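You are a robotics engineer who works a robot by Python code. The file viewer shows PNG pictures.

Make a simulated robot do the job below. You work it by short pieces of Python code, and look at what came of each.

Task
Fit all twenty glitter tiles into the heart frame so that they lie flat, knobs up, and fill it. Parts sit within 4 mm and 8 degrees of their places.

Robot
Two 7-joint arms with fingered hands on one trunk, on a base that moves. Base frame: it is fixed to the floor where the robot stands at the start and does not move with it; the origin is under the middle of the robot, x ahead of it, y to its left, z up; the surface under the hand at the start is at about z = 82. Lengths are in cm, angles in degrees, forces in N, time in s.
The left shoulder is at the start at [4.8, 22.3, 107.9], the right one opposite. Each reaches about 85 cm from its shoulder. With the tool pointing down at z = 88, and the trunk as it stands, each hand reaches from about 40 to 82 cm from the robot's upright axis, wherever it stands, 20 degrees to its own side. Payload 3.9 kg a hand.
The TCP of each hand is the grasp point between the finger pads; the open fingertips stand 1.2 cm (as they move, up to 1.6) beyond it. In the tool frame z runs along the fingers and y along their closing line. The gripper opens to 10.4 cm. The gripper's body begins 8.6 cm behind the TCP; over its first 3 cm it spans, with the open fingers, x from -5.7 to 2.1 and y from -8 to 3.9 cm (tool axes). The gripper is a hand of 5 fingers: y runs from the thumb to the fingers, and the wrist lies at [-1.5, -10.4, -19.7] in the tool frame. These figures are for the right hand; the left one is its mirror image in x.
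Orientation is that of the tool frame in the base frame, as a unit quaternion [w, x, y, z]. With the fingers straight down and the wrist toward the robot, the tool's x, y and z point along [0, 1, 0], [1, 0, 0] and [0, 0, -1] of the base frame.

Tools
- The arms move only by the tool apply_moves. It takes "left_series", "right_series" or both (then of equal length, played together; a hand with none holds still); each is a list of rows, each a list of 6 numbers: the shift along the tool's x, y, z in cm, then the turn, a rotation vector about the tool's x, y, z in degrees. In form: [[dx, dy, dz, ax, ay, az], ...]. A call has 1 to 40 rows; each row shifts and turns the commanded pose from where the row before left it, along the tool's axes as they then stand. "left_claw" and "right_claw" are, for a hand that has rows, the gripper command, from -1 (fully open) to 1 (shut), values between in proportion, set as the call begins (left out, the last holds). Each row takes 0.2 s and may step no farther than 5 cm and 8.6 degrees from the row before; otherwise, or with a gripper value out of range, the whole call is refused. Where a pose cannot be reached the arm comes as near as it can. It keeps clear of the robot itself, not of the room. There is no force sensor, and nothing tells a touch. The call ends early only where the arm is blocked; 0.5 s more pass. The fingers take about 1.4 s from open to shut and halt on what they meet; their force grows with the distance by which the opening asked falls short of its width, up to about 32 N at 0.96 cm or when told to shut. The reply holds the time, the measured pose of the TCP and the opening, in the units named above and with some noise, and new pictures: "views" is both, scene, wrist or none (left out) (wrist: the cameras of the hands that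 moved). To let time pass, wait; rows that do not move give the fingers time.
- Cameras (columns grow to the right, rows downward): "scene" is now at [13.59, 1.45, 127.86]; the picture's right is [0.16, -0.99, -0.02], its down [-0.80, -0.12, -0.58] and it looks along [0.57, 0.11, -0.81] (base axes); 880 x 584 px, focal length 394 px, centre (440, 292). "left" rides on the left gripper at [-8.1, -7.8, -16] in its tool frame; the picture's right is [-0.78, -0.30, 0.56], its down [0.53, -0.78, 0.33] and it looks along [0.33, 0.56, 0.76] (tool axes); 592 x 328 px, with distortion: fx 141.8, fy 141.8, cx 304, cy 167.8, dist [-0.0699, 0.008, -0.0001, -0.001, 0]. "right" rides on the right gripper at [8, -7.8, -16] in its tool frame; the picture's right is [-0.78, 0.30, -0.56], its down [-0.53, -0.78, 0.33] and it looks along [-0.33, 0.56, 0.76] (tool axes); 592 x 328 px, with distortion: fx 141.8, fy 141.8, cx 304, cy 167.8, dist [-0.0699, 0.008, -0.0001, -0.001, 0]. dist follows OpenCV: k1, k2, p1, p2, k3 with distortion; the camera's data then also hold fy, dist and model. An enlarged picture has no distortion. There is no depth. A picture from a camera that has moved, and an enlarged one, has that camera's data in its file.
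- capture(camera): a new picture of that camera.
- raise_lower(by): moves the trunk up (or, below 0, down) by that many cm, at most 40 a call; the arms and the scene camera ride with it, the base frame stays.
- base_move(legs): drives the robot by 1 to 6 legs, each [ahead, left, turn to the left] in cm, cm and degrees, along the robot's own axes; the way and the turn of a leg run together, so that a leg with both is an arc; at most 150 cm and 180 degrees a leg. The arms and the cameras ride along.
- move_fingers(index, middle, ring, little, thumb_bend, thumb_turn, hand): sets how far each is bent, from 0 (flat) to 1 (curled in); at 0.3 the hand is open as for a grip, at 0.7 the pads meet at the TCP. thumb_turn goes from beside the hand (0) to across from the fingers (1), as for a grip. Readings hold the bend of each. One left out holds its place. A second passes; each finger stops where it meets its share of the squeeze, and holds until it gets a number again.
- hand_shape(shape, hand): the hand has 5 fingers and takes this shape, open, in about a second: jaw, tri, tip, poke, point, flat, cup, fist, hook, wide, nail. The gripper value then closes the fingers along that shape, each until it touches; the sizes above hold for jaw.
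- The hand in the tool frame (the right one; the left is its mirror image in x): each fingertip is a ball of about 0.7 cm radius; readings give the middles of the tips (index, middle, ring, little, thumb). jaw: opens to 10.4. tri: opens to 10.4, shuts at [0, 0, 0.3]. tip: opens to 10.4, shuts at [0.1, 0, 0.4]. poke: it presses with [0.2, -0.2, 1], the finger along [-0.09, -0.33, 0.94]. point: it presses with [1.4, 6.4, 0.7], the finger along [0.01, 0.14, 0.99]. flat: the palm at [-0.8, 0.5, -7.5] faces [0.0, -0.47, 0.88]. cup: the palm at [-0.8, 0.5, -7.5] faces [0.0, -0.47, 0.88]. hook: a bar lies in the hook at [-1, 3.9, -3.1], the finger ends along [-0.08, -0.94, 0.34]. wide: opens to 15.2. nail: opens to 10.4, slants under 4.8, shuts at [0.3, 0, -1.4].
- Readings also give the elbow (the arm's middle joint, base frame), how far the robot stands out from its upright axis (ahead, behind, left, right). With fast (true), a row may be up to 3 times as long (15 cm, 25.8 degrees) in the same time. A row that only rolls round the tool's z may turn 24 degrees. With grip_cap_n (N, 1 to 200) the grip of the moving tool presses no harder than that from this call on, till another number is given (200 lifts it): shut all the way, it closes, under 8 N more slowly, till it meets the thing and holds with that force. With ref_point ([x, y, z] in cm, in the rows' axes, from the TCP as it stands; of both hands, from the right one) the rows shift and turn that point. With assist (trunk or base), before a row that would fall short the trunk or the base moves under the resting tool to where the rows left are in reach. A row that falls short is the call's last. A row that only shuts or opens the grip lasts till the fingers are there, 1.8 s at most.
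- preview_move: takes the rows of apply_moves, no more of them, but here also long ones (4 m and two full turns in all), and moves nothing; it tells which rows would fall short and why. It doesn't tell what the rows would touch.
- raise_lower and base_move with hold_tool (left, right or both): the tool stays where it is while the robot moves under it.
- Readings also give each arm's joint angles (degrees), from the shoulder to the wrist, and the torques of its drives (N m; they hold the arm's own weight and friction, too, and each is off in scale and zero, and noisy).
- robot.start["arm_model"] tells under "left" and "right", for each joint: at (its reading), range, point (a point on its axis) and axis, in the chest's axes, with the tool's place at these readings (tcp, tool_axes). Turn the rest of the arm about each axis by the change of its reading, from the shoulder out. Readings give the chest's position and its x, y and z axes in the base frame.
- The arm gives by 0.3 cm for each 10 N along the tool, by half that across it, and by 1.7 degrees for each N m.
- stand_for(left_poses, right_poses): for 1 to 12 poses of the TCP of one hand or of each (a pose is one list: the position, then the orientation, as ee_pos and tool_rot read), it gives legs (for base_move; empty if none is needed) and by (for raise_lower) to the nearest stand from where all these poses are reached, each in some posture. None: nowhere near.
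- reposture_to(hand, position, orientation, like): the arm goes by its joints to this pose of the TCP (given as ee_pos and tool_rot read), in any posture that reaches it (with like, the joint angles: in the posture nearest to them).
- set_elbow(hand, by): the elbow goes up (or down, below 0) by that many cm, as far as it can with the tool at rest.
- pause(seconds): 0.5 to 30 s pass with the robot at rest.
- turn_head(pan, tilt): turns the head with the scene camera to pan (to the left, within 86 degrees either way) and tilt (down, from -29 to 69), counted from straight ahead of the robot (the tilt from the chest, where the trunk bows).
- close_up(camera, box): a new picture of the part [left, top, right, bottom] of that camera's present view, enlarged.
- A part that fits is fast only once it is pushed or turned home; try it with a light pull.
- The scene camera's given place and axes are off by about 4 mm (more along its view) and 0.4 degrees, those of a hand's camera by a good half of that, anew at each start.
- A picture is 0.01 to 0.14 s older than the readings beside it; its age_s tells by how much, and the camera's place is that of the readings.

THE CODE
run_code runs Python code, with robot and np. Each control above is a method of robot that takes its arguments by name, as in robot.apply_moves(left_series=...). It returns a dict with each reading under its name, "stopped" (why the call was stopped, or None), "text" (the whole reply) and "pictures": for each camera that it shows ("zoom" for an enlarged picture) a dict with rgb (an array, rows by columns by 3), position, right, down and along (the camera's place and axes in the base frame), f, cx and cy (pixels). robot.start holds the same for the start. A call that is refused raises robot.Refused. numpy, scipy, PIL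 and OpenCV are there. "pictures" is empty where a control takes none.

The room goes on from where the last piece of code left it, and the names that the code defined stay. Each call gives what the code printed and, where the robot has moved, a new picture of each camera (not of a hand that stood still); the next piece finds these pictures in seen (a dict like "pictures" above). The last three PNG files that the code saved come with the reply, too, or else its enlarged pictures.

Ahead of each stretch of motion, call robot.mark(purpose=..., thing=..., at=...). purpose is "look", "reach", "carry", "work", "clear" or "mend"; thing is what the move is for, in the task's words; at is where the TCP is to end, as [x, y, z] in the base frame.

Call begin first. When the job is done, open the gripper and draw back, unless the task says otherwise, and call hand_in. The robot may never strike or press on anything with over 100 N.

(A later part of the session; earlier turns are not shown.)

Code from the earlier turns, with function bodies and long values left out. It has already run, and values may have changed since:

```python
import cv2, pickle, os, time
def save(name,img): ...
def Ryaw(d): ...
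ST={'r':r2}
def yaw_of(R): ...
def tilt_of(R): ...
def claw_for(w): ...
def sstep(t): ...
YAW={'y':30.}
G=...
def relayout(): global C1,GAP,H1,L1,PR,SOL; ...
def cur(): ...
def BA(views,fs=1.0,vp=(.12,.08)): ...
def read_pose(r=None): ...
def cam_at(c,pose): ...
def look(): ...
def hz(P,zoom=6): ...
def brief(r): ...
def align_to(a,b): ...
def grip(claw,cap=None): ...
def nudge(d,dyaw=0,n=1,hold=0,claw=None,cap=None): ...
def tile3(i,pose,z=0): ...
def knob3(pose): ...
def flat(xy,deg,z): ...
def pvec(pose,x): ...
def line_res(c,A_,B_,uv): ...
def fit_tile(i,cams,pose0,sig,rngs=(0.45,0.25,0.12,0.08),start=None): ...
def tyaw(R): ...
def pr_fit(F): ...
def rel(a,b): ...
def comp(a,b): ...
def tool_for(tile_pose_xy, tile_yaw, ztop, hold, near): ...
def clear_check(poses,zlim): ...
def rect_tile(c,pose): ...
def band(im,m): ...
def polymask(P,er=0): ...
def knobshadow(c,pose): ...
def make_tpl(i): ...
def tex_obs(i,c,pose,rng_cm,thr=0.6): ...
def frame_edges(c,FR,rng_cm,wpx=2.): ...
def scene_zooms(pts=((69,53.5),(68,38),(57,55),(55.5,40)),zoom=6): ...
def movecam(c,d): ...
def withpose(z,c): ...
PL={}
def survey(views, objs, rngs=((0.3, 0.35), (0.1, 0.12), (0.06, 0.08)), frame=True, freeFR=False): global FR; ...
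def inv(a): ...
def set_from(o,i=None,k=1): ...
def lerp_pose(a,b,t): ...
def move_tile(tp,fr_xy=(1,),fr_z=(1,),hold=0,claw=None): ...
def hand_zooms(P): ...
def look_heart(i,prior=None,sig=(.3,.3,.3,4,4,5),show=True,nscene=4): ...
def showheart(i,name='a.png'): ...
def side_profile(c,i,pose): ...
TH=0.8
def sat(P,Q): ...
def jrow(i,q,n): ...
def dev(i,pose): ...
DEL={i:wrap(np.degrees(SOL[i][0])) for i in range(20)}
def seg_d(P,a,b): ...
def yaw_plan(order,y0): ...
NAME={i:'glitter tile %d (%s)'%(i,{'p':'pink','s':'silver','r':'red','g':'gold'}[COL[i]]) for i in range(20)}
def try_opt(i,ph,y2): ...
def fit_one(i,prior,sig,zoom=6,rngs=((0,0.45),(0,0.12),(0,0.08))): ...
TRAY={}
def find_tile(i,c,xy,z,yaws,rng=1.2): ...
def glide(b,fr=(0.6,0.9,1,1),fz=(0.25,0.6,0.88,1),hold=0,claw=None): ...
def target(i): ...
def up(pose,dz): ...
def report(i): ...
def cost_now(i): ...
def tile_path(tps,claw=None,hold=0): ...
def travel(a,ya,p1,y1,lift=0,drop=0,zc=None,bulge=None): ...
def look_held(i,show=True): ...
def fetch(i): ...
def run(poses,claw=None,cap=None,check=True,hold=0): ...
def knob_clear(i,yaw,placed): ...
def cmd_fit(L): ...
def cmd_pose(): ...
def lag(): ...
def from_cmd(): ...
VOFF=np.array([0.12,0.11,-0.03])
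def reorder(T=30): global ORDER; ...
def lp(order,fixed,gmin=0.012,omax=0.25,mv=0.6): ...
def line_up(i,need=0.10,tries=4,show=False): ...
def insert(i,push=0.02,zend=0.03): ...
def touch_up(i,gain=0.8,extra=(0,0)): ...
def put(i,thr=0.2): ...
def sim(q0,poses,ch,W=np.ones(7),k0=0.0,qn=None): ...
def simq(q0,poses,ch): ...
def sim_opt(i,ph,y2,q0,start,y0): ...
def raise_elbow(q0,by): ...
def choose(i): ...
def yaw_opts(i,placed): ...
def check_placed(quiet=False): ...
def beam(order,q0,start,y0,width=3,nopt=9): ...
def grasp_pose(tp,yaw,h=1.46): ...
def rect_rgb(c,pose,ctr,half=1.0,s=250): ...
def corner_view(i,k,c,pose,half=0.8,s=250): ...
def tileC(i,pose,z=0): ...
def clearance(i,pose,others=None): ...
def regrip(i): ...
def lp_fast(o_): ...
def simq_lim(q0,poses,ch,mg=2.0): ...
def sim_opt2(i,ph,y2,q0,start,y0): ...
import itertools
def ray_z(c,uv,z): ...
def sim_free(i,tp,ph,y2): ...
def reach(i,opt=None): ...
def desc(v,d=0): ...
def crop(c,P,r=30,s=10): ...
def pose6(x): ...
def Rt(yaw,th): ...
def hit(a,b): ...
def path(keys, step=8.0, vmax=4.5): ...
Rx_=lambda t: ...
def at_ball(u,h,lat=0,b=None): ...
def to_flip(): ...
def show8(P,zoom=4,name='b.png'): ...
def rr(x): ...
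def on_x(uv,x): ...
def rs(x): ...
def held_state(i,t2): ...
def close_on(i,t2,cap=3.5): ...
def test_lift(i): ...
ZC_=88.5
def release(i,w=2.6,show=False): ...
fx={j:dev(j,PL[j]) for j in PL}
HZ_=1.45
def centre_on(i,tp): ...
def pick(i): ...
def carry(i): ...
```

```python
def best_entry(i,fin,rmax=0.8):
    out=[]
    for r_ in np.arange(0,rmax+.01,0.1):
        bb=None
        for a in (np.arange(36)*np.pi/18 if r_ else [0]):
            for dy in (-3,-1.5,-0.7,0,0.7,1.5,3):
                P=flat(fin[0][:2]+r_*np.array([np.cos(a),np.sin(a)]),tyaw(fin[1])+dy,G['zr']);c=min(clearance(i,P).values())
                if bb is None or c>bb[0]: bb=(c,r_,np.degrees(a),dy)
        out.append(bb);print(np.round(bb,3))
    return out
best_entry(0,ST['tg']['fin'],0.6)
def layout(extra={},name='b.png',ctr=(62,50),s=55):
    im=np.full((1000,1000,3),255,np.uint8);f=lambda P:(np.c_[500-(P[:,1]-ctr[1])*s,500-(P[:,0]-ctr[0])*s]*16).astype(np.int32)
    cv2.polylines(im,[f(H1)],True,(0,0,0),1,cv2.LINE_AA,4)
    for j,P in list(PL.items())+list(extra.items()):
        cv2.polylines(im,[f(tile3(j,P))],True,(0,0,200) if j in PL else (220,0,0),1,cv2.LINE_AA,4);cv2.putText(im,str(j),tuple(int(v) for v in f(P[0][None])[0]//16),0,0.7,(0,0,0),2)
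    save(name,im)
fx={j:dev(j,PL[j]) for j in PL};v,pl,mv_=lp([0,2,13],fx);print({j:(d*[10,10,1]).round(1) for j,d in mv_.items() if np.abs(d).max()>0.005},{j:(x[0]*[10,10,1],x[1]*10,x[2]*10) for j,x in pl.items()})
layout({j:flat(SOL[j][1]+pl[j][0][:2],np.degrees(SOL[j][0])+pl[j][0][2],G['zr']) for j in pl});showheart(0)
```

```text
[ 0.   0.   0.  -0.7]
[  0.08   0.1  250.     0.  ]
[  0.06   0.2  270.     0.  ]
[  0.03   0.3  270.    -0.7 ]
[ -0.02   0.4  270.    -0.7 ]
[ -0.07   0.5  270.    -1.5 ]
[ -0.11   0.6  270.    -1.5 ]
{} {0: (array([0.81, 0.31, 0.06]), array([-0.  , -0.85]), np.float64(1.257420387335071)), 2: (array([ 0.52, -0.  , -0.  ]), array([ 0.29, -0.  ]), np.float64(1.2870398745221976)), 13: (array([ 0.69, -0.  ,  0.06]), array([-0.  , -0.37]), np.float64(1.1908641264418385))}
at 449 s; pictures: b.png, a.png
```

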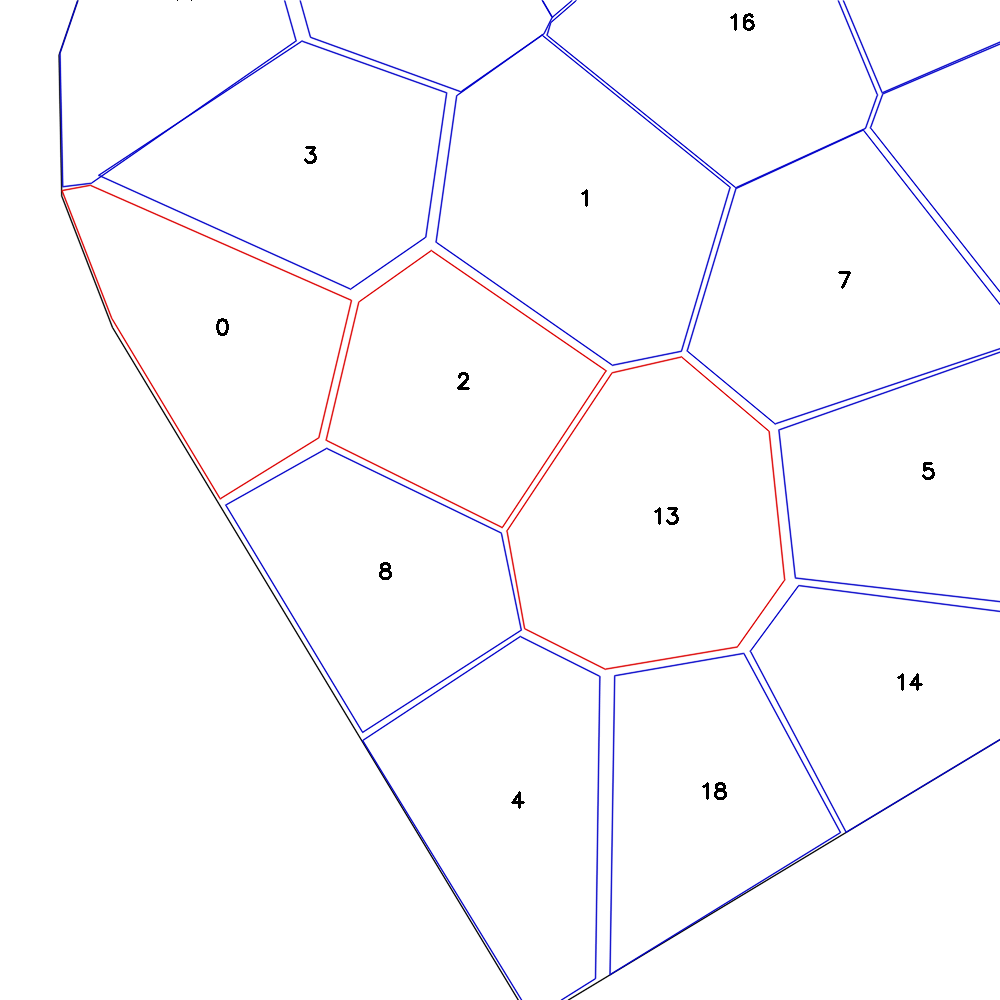

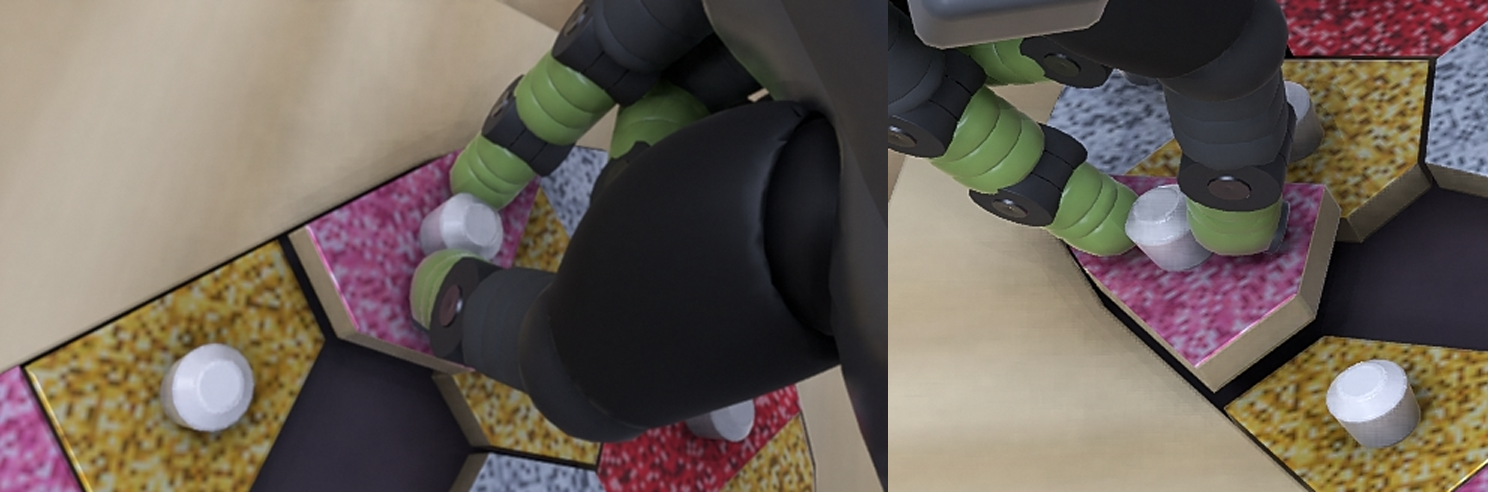

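```python
ok=line_up(0,tries=3);print(ok)
if ok and min(clearance(0,ST['tile']).values())>=0.035: print(insert(0))
```

```text
t 449.9  p [64.88 55.18 86.95] yaw 68.7 miss [-0.18 -0.09  0.18] w 0.6 elb z 116 q [ 80  71 -99 101  67 -34  24]
   tile 0 off place mm [-0.84 -0.99] z 1.19 yaw 0.36 tilt [-0.04 -0.04] hold [ 0.05 -0.26  1.41] n (23, 0.01) (21, 0.02) vis-read [ 0.1   0.05 -0.09]
   clearance mm {-1: 0.8, 11: 2.3, 3: 2.7, 8: -0.1} bottom 0.39
t 450.9  p [65.06 55.15 86.5 ] yaw 68.4 miss [-0.03 -0.11 -0.15] w 0.6 elb z 116 q [ 80  71 -99 101  66 -34  25]
   tile 0 off place mm [0.95 0.07] z 0.87 yaw 0.13 tilt [-0.03 -0.26] hold [ 0.04 -0.24  1.46] n (23, 0.06) (21, 0.06) vis-read [0.08 0.17 0.08]
   clearance mm {-1: 0.2, 11: 0.3, 3: 1.6, 8: 1.5} bottom 0.06
t 451.4  p [64.94 55.13 86.69] yaw 68.3 miss [-0.18 -0.15  0.  ] w 0.6 elb z 116 q [ 80  71 -99 101  66 -34  25]
   tile 0 off place mm [ 0.19 -0.09] z 0.98 yaw -0.10 tilt [ 0.1  -0.13] hold [ 0.05 -0.27  1.4 ] n (23, 0.06) (21, 0.07) vis-read [ 0.15  0.2  -0.05]
   clearance mm {-1: 0.5, 11: 1.0, 3: 2.2, 8: 0.8} bottom 0.18
True
t 452.9  p [65.07 55.37 85.58] yaw 68.3 miss [-0.1  -0.03 -0.11] w 0.62 elb z 116 q [ 79  70 -99 100  66 -33  25]
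   tile 11 moved [ 0.04 -0.01 -0.42]
   tile 0 off place mm [1.44 0.6 ] z 0.03 yaw -0.97 tilt [-0.14  0.42] hold [ 0.04 -0.27  1.42] n (23, 0.02) (22, 0.03) vis-read [0.14 0.04 0.12]
   clearance mm {-1: 0.3, 11: -0.2, 3: 1.1, 8: 2.5} bottom -0.79
   from target mm/deg [ 0.54  0.26 -1.06] plan loss -0.00 least later 1.2
-0.0016125990650643907
at 453 s; pictures: scene, right, a.png
```

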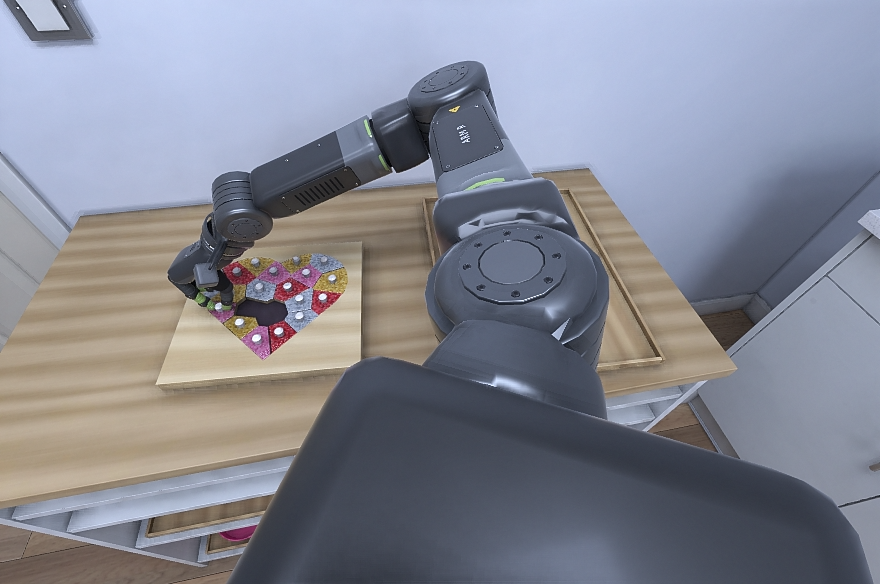

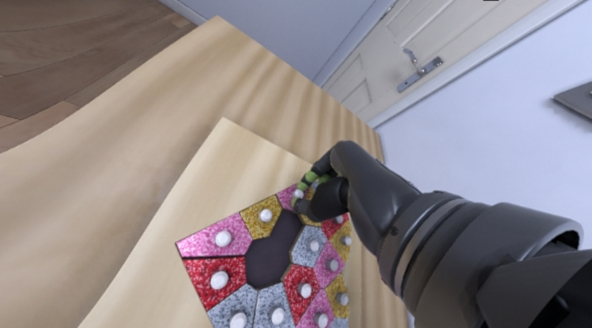

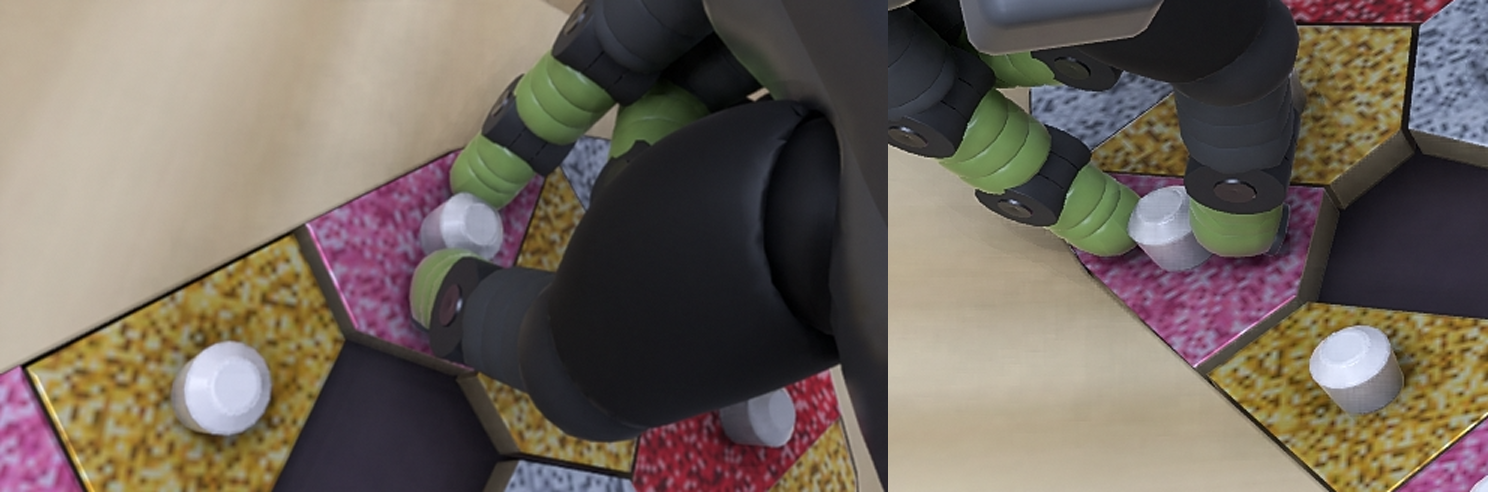

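```python
release(0,w=2.5)
fx={j:dev(j,PL[j]) for j in PL}
for o1 in itertools.permutations([2,13]):
    v,pl,_=lp(list(o1),fx);b=beam(list(o1),ST['r']['right_joint angles'],cur(),YAW['y'],4,14)
    print(o1,round(v,2),[round(float(pl[i][2])*10,1) for i in o1],round(b[0]),[tuple(float(v) for v in t) for t in b[4]])
print(2,{y:round(float(knob_clear(2,y,list(PL))),1) for y in range(-70,230,10)})
print(13,{y:round(float(knob_clear(13,y,list(PL)+[2])),1) for y in range(-70,230,10)})
```

```text
t 454.8  p [65.15 55.22 85.85] yaw 68.3 miss [-0.06 -0.19  0.01] w 2.4 elb z 116 q [ 79  70 -99 100  67 -34  24]
t 456.2  p [65.11 55.01 88.13] yaw 68.8 miss [ 0.02 -0.07  0.08] w 2.4 elb z 117 q [ 81  72 -98 102  69 -36  22]
   tile 0 off place mm [1.56 0.75] z 0.00 yaw -1.08 tilt [ 0.09 -0.1 ] hold [-0.02 -0.06  3.84] n (47, 0.01) (43, 0.02) vis-read [-0.    0.19 -0.04]
(2, 13) 0.49 [1.3, 1.2] 78 [(2.0, 45.0, 11.0, 21.0, 2.0, 113.0, 115.0, 0.6), (13.0, 65.0, -8.0, 11.0, 2.0, 115.0, 116.0, 1.2)]
(13, 2) 0.49 [1.2, 1.3] 92 [(13.0, 140.0, 67.0, 16.0, 2.0, 117.0, 117.0, 1.3), (2.0, -25.0, -59.0, 4.0, 6.0, 114.0, 115.0, 0.5)]
2 {-70: 1.0, -60: 0.6, -50: 0.3, -40: 0.0, -30: -0.2, -20: -0.2, -10: -0.1, 0: 0.2, 10: 0.5, 20: 0.9, 30: 0.7, 40: 0.7, 50: 0.9, 60: 0.7, 70: 0.5, 80: 0.4, 90: 0.5, 100: 0.8, 110: 0.8, 120: 0.5, 130: 0.2, 140: 0.0, 150: -0.1, 160: -0.1, 170: 0.0, 180: 0.3, 190: 0.7, 200: 1.0, 210: 0.9, 220: 0.9}
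13 {-70: 0.8, -60: 1.1, -50: 1.3, -40: 1.1, -30: 1.2, -20: 1.4, -10: 1.3, 0: 1.1, 10: 1.1, 20: 1.2, 30: 0.8, 40: 0.5, 50: 0.3, 60: 0.3, 70: 0.5, 80: 0.8, 90: 1.0, 100: 0.9, 110: 0.9, 120: 1.2, 130: 1.5, 140: 1.5, 150: 1.3, 160: 1.4, 170: 1.1, 180: 0.9, 190: 0.8, 200: 1.0, 210: 0.8, 220: 0.5}
at 456 s; pictures: scene, right, 1917_zoom.png, 1918_zoom.png, 1919_zoom.png
```

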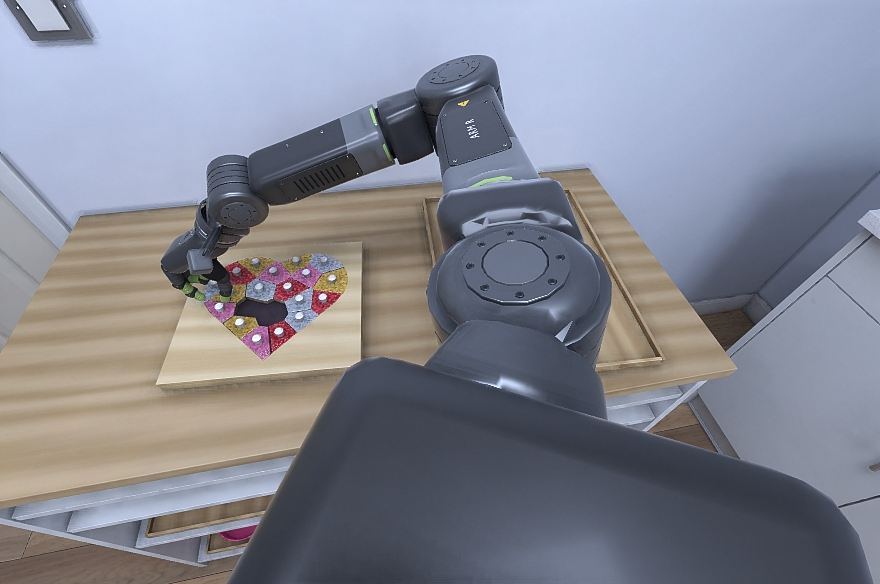

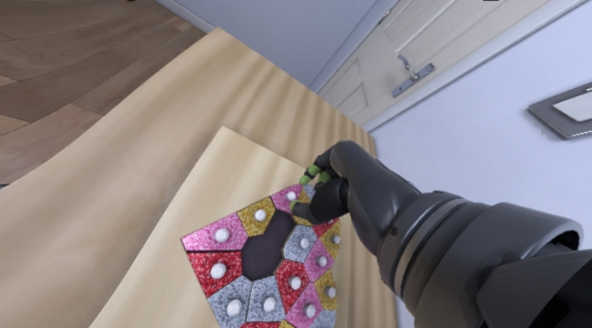

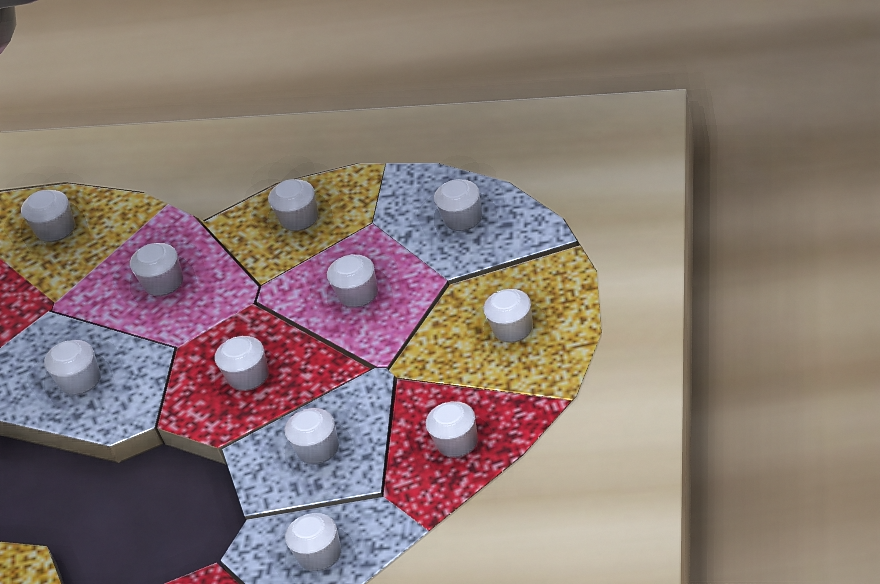

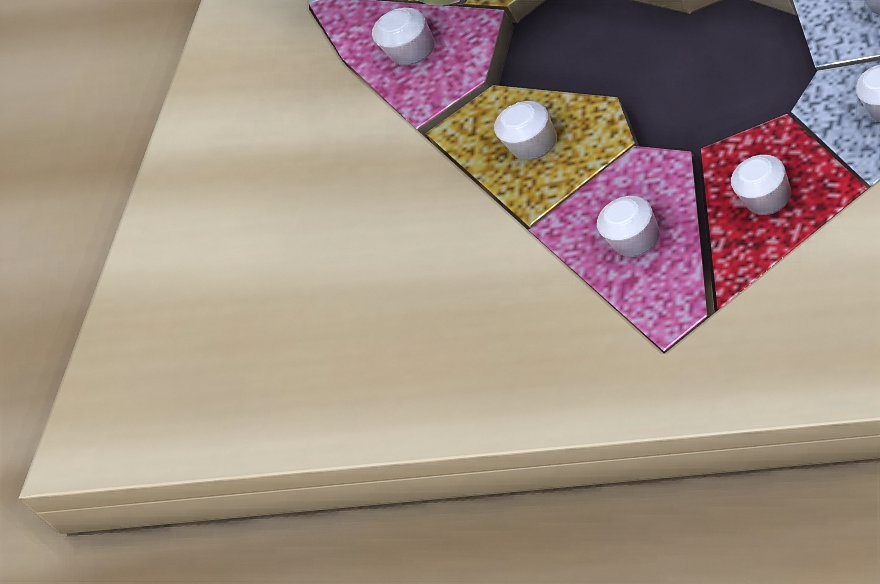

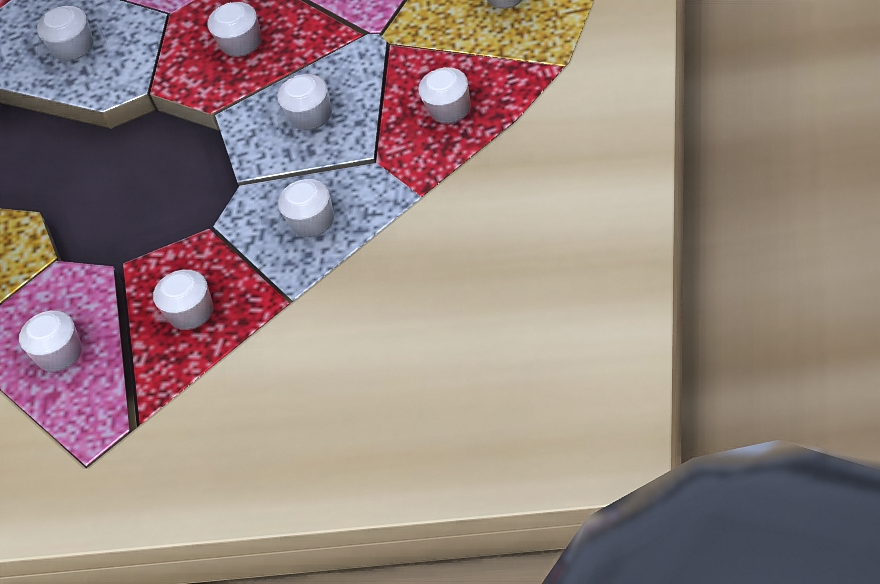

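```python
q0=np.array(ST['r']['right_joint angles'],float)
for ph in (40,45,48,50,53,56,60):
    s=sim_opt(2,ph,ph+DEL[2],q0,cur(),YAW['y'])
    print(ph,round(ph+DEL[2]),'m %.0f j%d ez %.0f n %d'%(s['m'],s['j'],s['ez'],s['n']),s['qp'].round(),s['q'].round(),round(knob_clear(2,ph+DEL[2],list(PL)),2),try_opt(2,ph,ph+DEL[2]))
```

```text
40 6 m 20 j2 ez 113 n 43 [ 112.  120. -121.   45.  130.  -60.  -77.] [ 77.  66. -94. 114.  40. -83. 102.] 0.39 (True, '10|every row is in reach')
45 11 m 21 j2 ez 113 n 43 [ 114.  117. -123.   39.  132.  -65.  -83.] [ 74.  68. -91. 115.  39. -80.  97.] 0.57 (True, '10|every row is in reach')
48 14 m 21 j4 ez 112 n 43 [ 116.  116. -125.   36.  134.  -68.  -87.] [ 66.  68. -81. 115.  37. -79.  92.] 0.68 (True, '10|every row is in reach')
50 16 m 18 j4 ez 113 n 43 [ 117.  114. -127.   33.  134.  -70.  -90.] [ 71.  69. -87. 116.  38. -76.  91.] 0.76 (True, '10|every row is in reach')
53 19 m 13 j4 ez 112 n 43 [ 121.  112. -131.   28.  135.  -73.  -94.] [ 64.  70. -79. 116.  37. -76.  86.] 0.87 (True, '10|every row is in reach')
56 22 m 7 j4 ez 112 n 43 [ 126.  110. -136.   22.  136.  -77.  -99.] [ 66.  71. -82. 116.  38. -72.  84.] 0.8 (True, '10|every row is in reach')
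60 26 m -121 j4 ez 112 n 43 [ 144.  106. -150.    9.  133.  -85. -106.] [ 290.  193. -219. -101.  138.  -31. -100.] 0.73 (True, '10|every row is in reach')
at 456 s; pictures: scene
```

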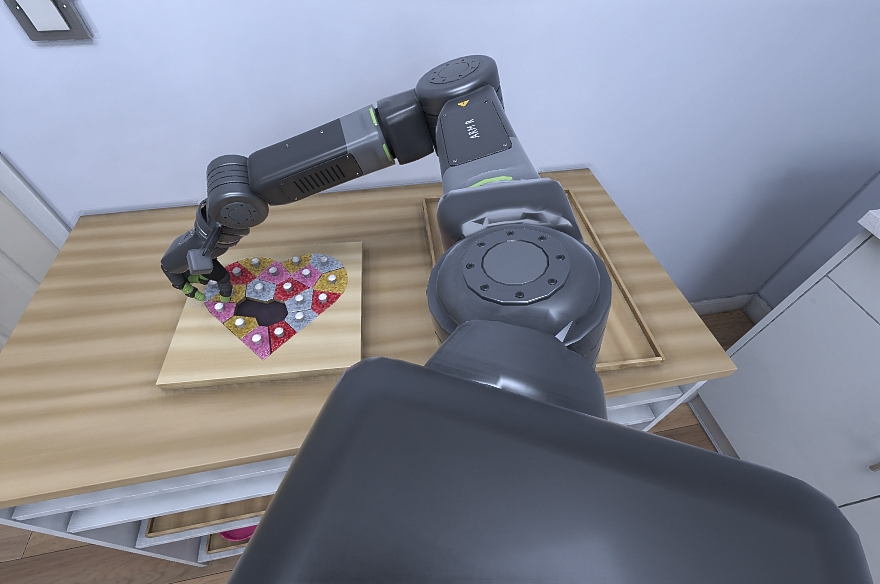

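```python
ORDER=list(PL)+[2,13]
reach(2,opt=(50,50+DEL[2]));check_placed();pick(2)
```

```text
t 461.4  p [73.54 -7.69 86.57] yaw 50.1 miss [-0.01 -0.07  0.04] w 2.27 elb z 114 q [ 112  116 -120   37  131  -70  -87]
open tips [0.02, 1.94, 0.37] [-0.04, -2.04, 0.35] [0.6, 0.93, 0.95, 0.96, 0.62, 1.0]
   in tray: off [-1.19  0.68  0.2 ] mm, yaw 0.1 (43, 0.01)
   placed (mm,mm,deg): {10: (1.1, 0.0, -0.1), 12: (-0.3, -0.4, -0.2), 17: (0.5, -0.6, 0.4), 19: (1.3, -0.8, 0.0), 15: (0.6, -0.6, 0.3), 16: (0.3, -0.8, -0.0), 6: (-0.3, -1.3, -0.5), 9: (1.1, -1.6, -0.1), 11: (1.4, -0.0, -0.7), 3: (1.9, 0.6, -0.6), 1: (1.2, -0.3, -0.2), 7: (1.1, -0.4, -0.1), 5: (1.3, -0.8, 0.7), 14: (0.6, -1.6, -0.0), 18: (0.6, -1.5, 0.4), 4: (0.1, 0.1, 0.5), 8: (0.4, -0.2, 0.1), 0: (1.7, 0.8, -1.1)}
t 462.6  p [73.35 -7.49 84.93] yaw 50.1 miss [-0.07  0.12  0.11] w 2.27 elb z 112 q [ 116  116 -123   36  131  -69  -88]
   knob in the open pinch [-0.12  0.    1.54] (32, 0.02) [0.02, 1.94, 0.37] [-0.04, -2.04, 0.35]
t 463.0  p [73.32 -7.72 84.81] yaw 50.1 miss [-0.08 -0.17 -0.05] w 2.27 elb z 112 q [ 116  116 -124   36  131  -70  -88]
   knob in the open pinch [-0.05  0.01  1.5 ] (31, 0.03) [0.02, 1.94, 0.37] [-0.04, -2.04, 0.35]
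   held [-0.06  0.07  1.5 ] turned 0.3 tilt [ 0.12 -0.14] (26, 0.02) tips [0.12, 1.14, 0.37] [-0.01, -1.33, 0.27] apart 2.47 [0.66, 0.97, 0.99, 0.99, 0.66, 1.0] 0.96 464.8
t 466.4  p [73.52 -7.61 85.73] yaw 50.1 miss [0.18 0.1  0.01] w 0.82 elb z 112 q [ 115  116 -121   37  131  -70  -87]
   held [0.02 0.08 1.5 ] turned -3.6 tilt [-1.1  -2.02] (26, 0.03) tips [0.14, 1.06, 0.33] [0.14, -1.29, 0.23] apart 2.35 [0.66, 0.97, 0.99, 1.0, 0.67, 1.0] 0.82 466.4
   creep [0.09 0.01 0.01]
at 466 s; pictures: scene, right, 1943_zoom.png, 1946_zoom.png, 1949_zoom.png
```

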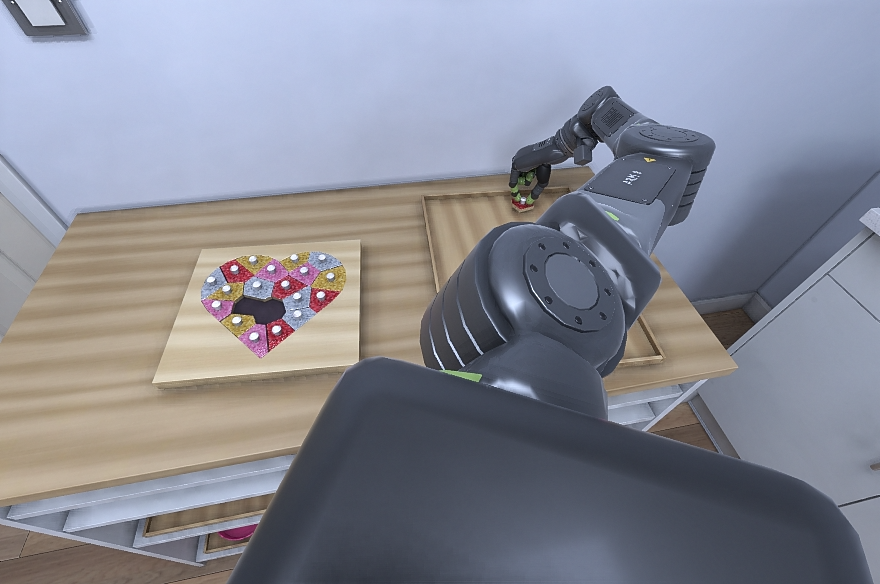

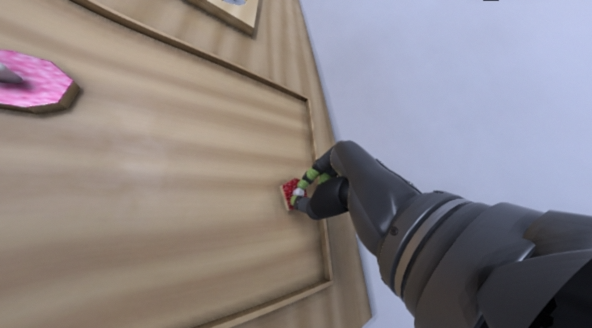

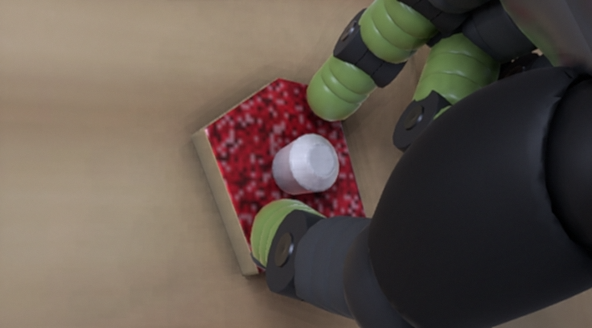

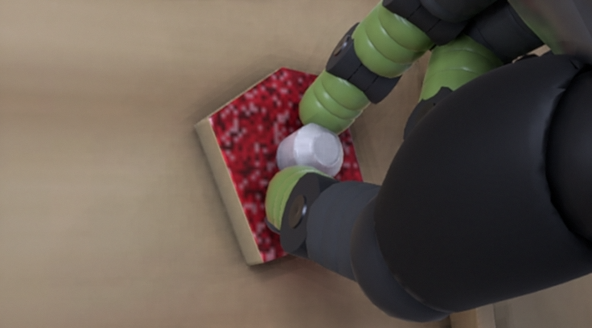

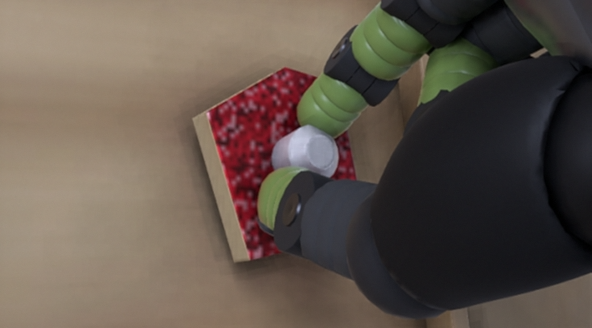

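```python
carry(2);best_entry(2,ST['tg']['fin'],0.5);
```

```text
target mm/deg [ 1.07 -0.   -0.  ] entry offset [-0.4  -0.29] clearance 1.2 plan 0.47 least later 1.2
   path z [85.7, 86.1, 86.9, 87.2, 87.2, 87.2, 87.2, 87.2, 87.2, 87.2, 87.5, 88.3, 88.5, 88.5, 88.5, 88.5, 88.5, 88.4, 87.9, 87.3, 87.0]
   y [-7.6, -7.6, -7.0, -4.8, -1.2, 3.0, 7.3, 11.5, 15.8, 20.0, 24.3, 28.5, 32.8, 37.0, 41.3, 45.5, 48.5, 50.2, 50.6, 50.6, 50.6]
t 471.6  p [63.63 50.55 86.77] yaw 20.5 miss [-0.23 -0.06 -0.21] w 0.76 elb z 115 q [ 78  71 -96 117  38 -71  90]
   tile 2 off place mm [-1.85 -1.5 ] z 1.03 yaw 7.26 tilt [-0.77 -0.74] hold [-0.07  0.02  1.5 ] n (38, 0.03) (26, 0.02) vis-read [0.11 0.16 0.01]
   clearance mm {3: 4.2, 1: 0.2, 8: -2.2, 0: 2.5} bottom 0.18
[ 0.12  0.    0.   -0.7 ]
[  0.12   0.1  230.     0.  ]
[  0.1   0.2 230.    0.7]
[  0.09   0.3  240.    -0.7 ]
[  0.09   0.4  240.    -0.7 ]
[  0.08   0.5  240.    -0.7 ]
at 472 s; pictures: scene, right, 1962_zoom.png, 1963_zoom.png, 1964_zoom.png
```

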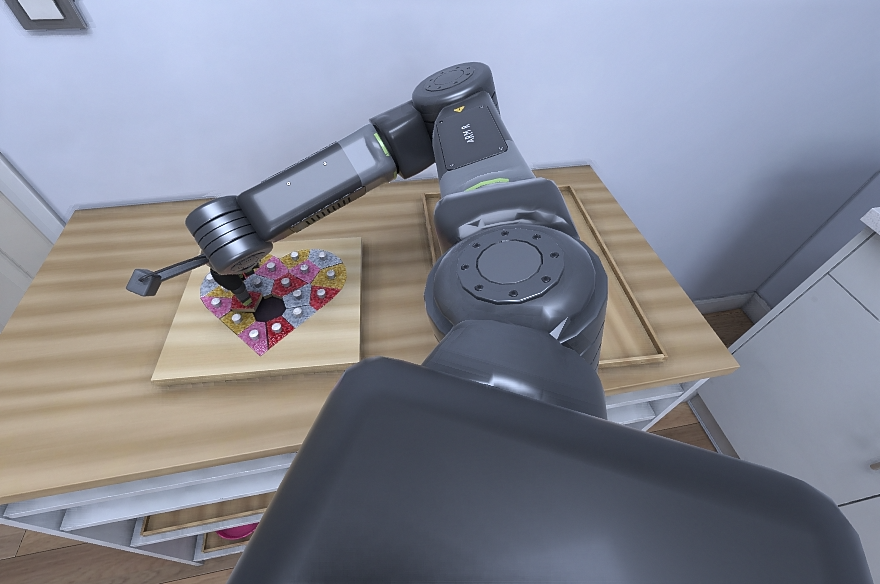

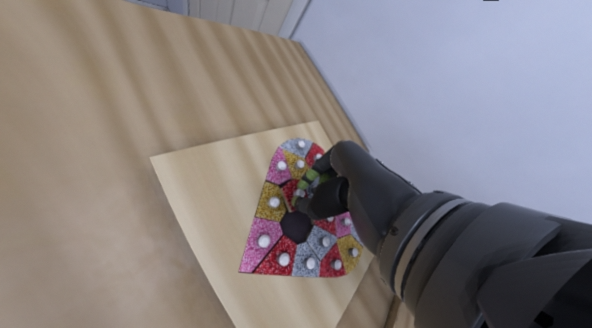

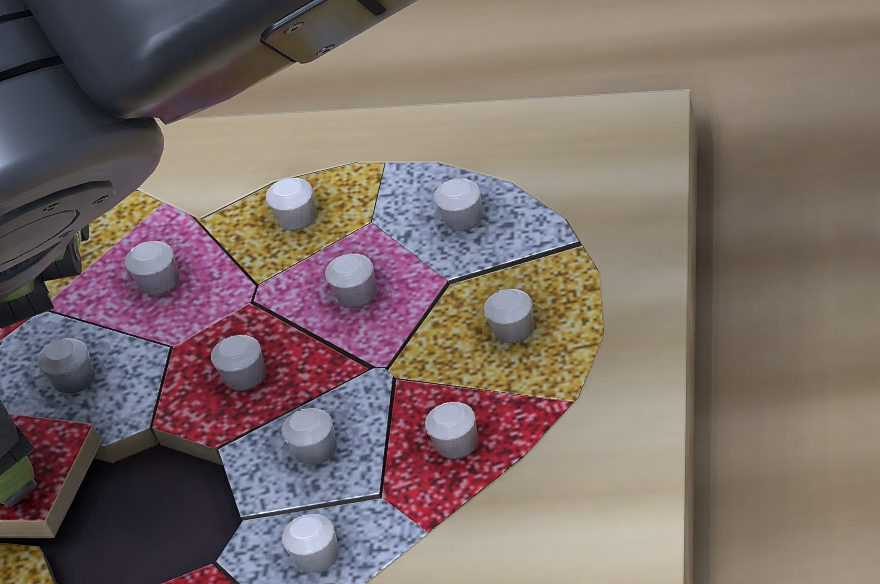

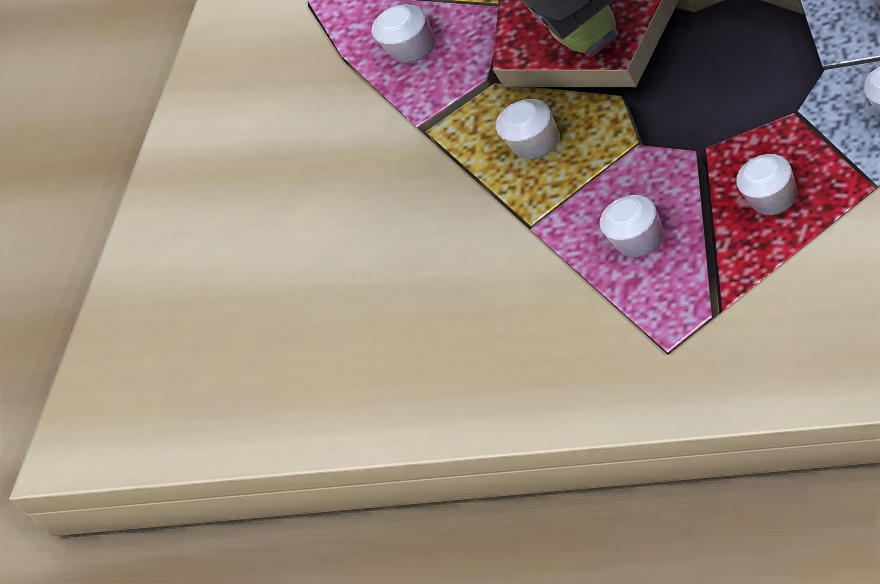

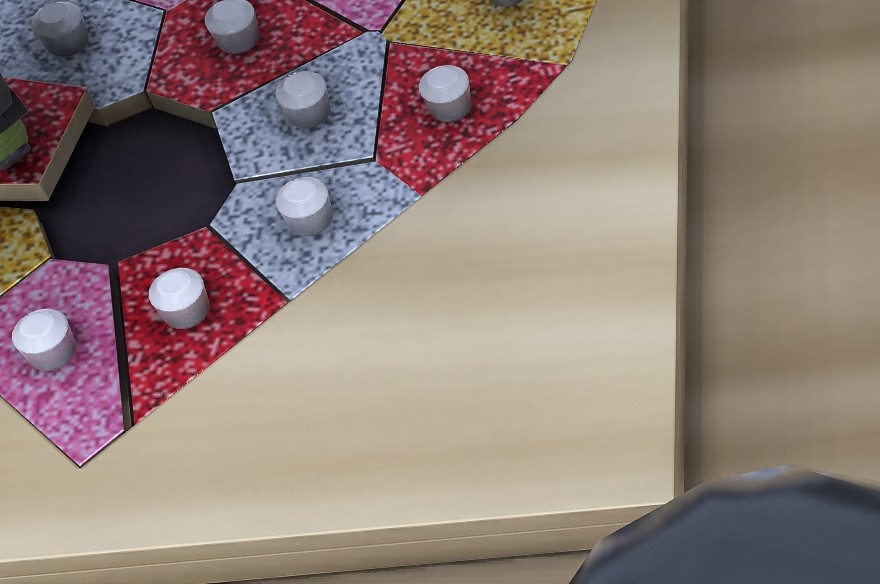

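```python
print('loss',put(2))
```

```text
t 472.2  p [63.93 50.65 86.79] yaw 12.8 miss [-0.01 -0.18 -0.01] w 0.91 elb z 115 q [ 78  68 -95 115  40 -77  96]
   tile 2 off place mm [ 0.51 -0.53] z 1.17 yaw -1.91 tilt [ 0.71 -0.13] hold [-0.08  0.04  1.45] n (31, 0.03) (26, 0.03) vis-read [0.06 0.17 0.08]
   clearance mm {3: 3.1, 1: 1.0, 8: 0.4, 0: 2.4} bottom 0.34
t 473.0  p [64.02 50.67 86.7 ] yaw 14.8 miss [ 0.04 -0.17  0.02] w 0.87 elb z 114 q [ 77  68 -95 115  39 -76  94]
   tile 2 off place mm [1.85 0.02] z 0.96 yaw -2.72 tilt [-1.67 -0.06] hold [-0.04  0.08  1.49] n (32, 0.05) (27, 0.04) vis-read [ 0.06  0.18 -0.01]
   clearance mm {3: 1.3, 1: -0.3, 8: 1.5, 0: 1.2} bottom 0.08
t 473.6  p [63.99 50.68 86.71] yaw 17.7 miss [-0.04 -0.15 -0.01] w 0.81 elb z 115 q [ 77  69 -95 115  41 -73  90]
   tile 2 off place mm [1.17 0.69] z 0.93 yaw -2.39 tilt [-1.05 -0.79] hold [-0.01  0.09  1.5 ] n (32, 0.05) (27, 0.02) vis-read [ 0.06  0.19 -0.03]
   clearance mm {3: 1.5, 1: 0.9, 8: 0.5, 0: 0.7} bottom 0.07
t 474.3  p [63.82 50.72 86.75] yaw 20.3 miss [-0.22 -0.11  0.02] w 0.81 elb z 114 q [ 78  70 -94 114  43 -72  87]
   tile 2 off place mm [ 0.79 -0.49] z 1.05 yaw 0.07 tilt [0.11 0.09] hold [-0.01  0.09  1.5 ] n (35, 0.05) (27, 0.03) vis-read [0.22 0.06 0.05]
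   clearance mm {3: 2.7, 1: 1.1, 8: 1.4, 0: 2.2} bottom 0.24
t 475.6  p [63.87 50.81 85.86] yaw 20.3 miss [-0.19 -0.02  0.08] w 0.89 elb z 114 q [ 77  69 -95 113  42 -71  87]
   tile 2 off place mm [0.3  0.05] z 0.10 yaw 0.85 tilt [1.29 0.46] hold [-0.02  0.07  1.47] n (35, 0.03) (27, 0.02) vis-read [ 0.14  0.03 -0.04]
   clearance mm {3: 2.8, 1: 1.6, 8: 0.7, 0: 1.7} bottom -0.76
   from target mm/deg [-0.76  0.05  0.85] plan loss 0.05 least later 1.2
loss 0.052706582198667196
at 476 s; pictures: scene, right, a.png
```

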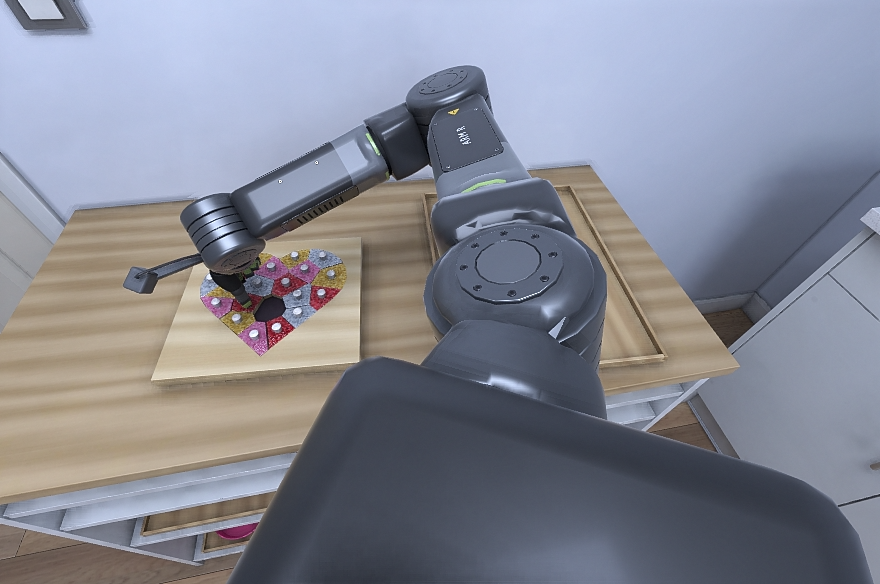

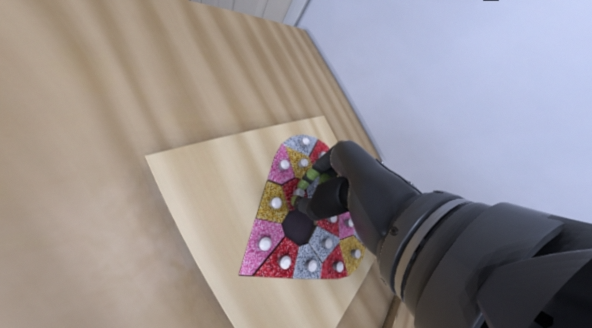

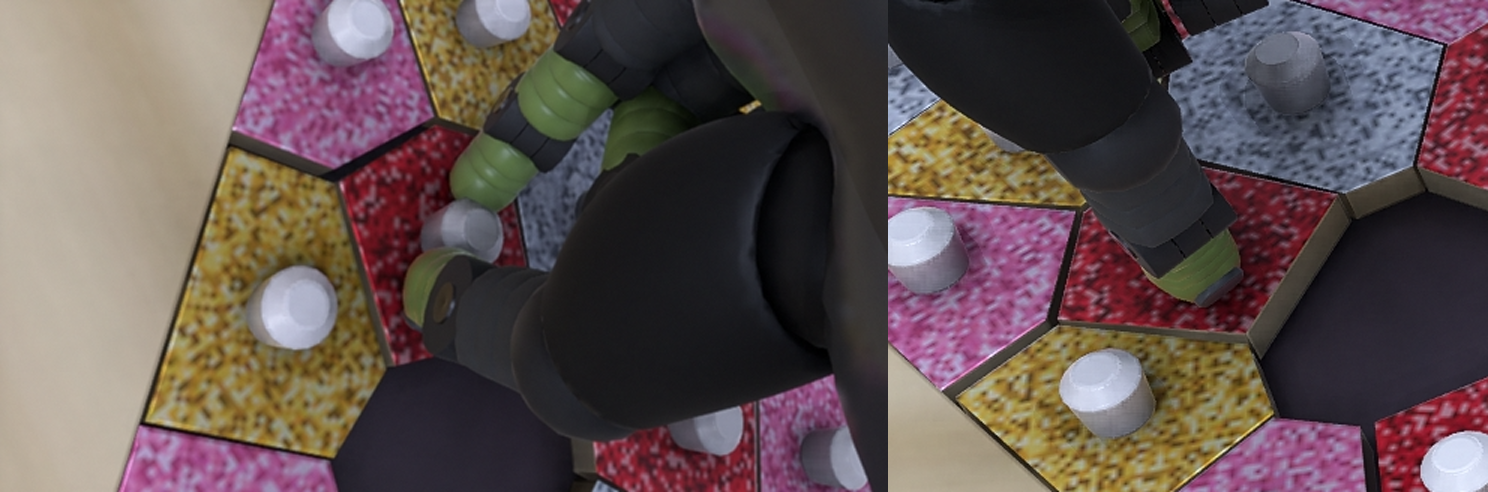

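```python
print(touch_up(2,gain=0.9,extra=(0.03,0.09)))
```

```text
t 476.2  p [64.06 50.83 85.8 ] yaw 19.2 miss [-0.01 -0.09  0.06] w 0.89 elb z 114 q [ 76  69 -95 114  40 -72  90]
   tile 2 off place mm [1.34 1.16] z 0.01 yaw -0.06 tilt [0.19 0.03] hold [-0.03  0.08  1.48] n (34, 0.05) (27, 0.03) vis-read [ 0.01  0.12 -0.06]
   clearance mm {3: 1.3, 1: 1.6, 8: 1.1, 0: 0.5} bottom -0.80
   from target mm/deg [ 0.28  1.16 -0.06] plan loss 0.00 least later 1.2
5.551115123125783e-17
at 476 s; pictures: scene, a.png
```

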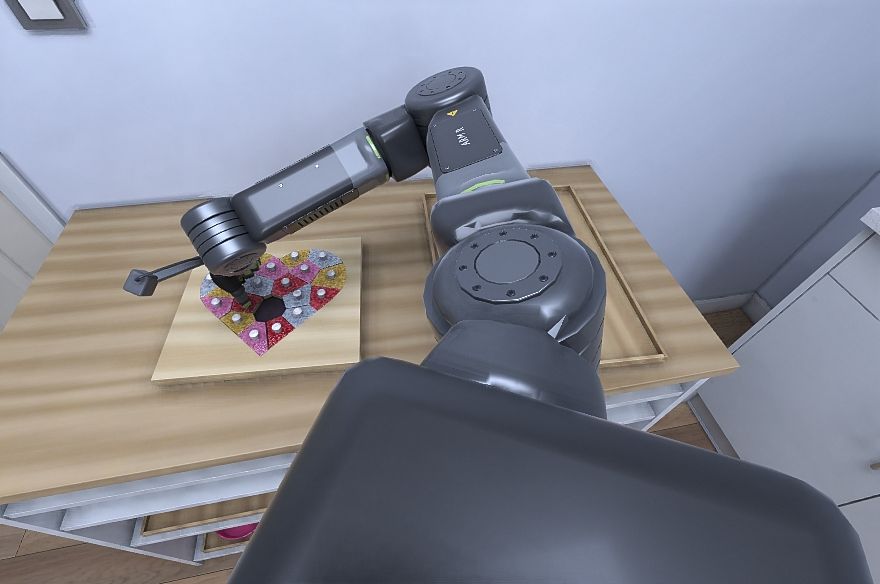

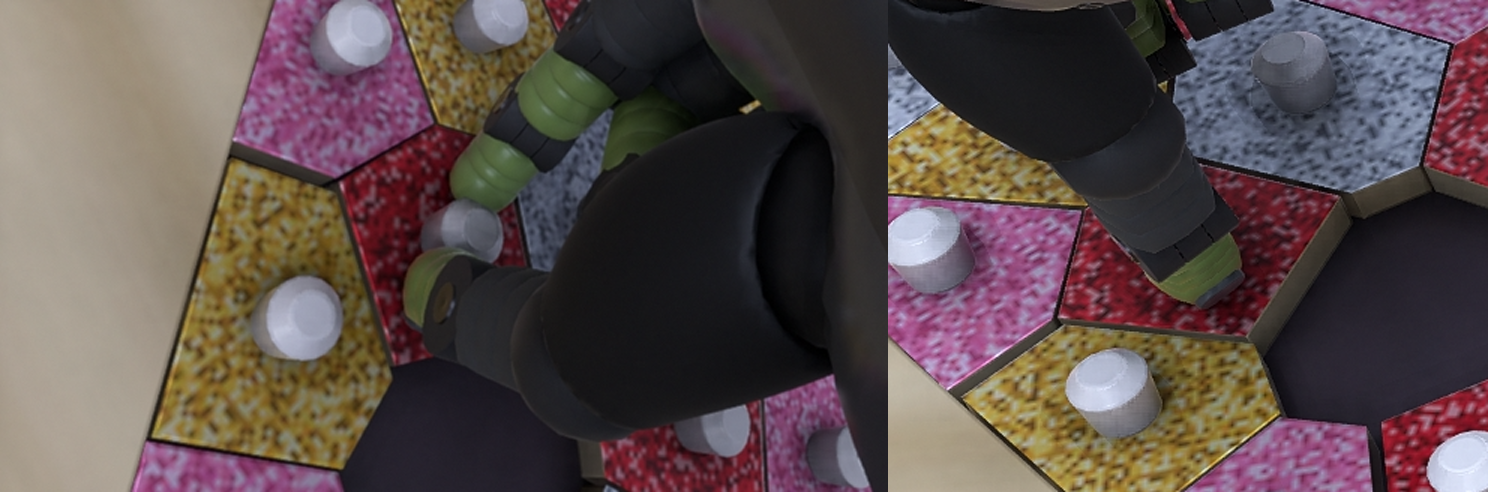

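```python
release(2,w=2.5)
q0=np.array(ST['r']['right_joint angles'],float)
for ph in (55,65,75,85,90,95,100,155,165):
    s=sim_opt(13,ph,ph+DEL[13],q0,cur(),YAW['y'])
    print(ph,round(ph+DEL[13]),'m %.0f j%d ez %.0f n %d'%(s['m'],s['j'],s['ez'],s['n']),s['qp'].round(),s['q'].round(),round(knob_clear(13,ph+DEL[13],list(PL)),2),try_opt(13,ph,ph+DEL[13]))
```

```text
t 478.3  p [63.92 50.86 85.92] yaw 19.2 miss [-0.15 -0.09  0.06] w 2.33 elb z 114 q [ 76  69 -95 115  38 -72  91]
t 479.5  p [64.07 50.84 88.01] yaw 19.2 miss [ 0.08 -0.05 -0.11] w 2.33 elb z 115 q [ 78  70 -93 116  40 -74  89]
   tile 2 off place mm [1.08 1.48] z 0.00 yaw -1.07 tilt [-0.02 -0.08] hold [ 0.03 -0.01  3.8 ] n (43, 0.01) (45, 0.01) vis-read [0.04 0.11 0.04]
55 -18 m 9 j2 ez 115 n 36 [  44.  134. -123.  115.   39.   30.   27.] [  92.   63. -110.  119.   51.  -96.  130.] 1.48 (True, '8|every row is in reach')
65 -8 m 13 j2 ez 115 n 35 [  34.  129. -120.  112.   40.   38.   21.] [  92.   66. -112.  121.   46.  -91.  122.] 1.25 (True, '8|every row is in reach')
75 2 m 16 j2 ez 115 n 35 [  19.  123. -114.  109.   45.   48.   12.] [  92.   70. -111.  123.   42.  -85.  113.] 1.1 (True, '8|every row is in reach')
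85 12 m -54 j5 ez 115 n 35 [  10.  121. -108.  106.   43.   52.    7.] [-45. 152.  -2. 125. 218.  41. -28.] 1.08 (True, '8|every row is in reach')
90 17 m -52 j5 ez 115 n 35 [   6.  120. -105.  105.   41.   54.    5.] [-44. 143.   1. 125. 216.  44. -38.] 1.11 (True, '8|every row is in reach')
95 22 m -27 j5 ez 115 n 35 [-17. 118. -93. 104.  51.  63.  -5.] [-46. 165. -13. 125. 191.  32.  -2.] 1.16 (True, '8|every row is in reach')
100 27 m -26 j5 ez 115 n 35 [  85.  142. -116.  103.  130.  -65. -108.] [-44. 158. -12. 125. 190.  33. -11.] 0.96 (True, '8|every row is in reach')
155 82 m 18 j2 ez 115 n 41 [  81.  127. -113.  101.  118.  -84. -140.] [ 78.  86. -95. 112.  85. -36.  -5.] 0.89 (True, '11|every row is in reach')
165 92 m 20 j2 ez 115 n 42 [  79.  125. -112.  103.  114.  -86. -145.] [ 81.  85. -98. 108.  99. -38. -25.] 0.95 (True, '12|every row is in reach')
at 480 s; pictures: scene, right, 2057_zoom.png, 2058_zoom.png, 2059_zoom.png
```

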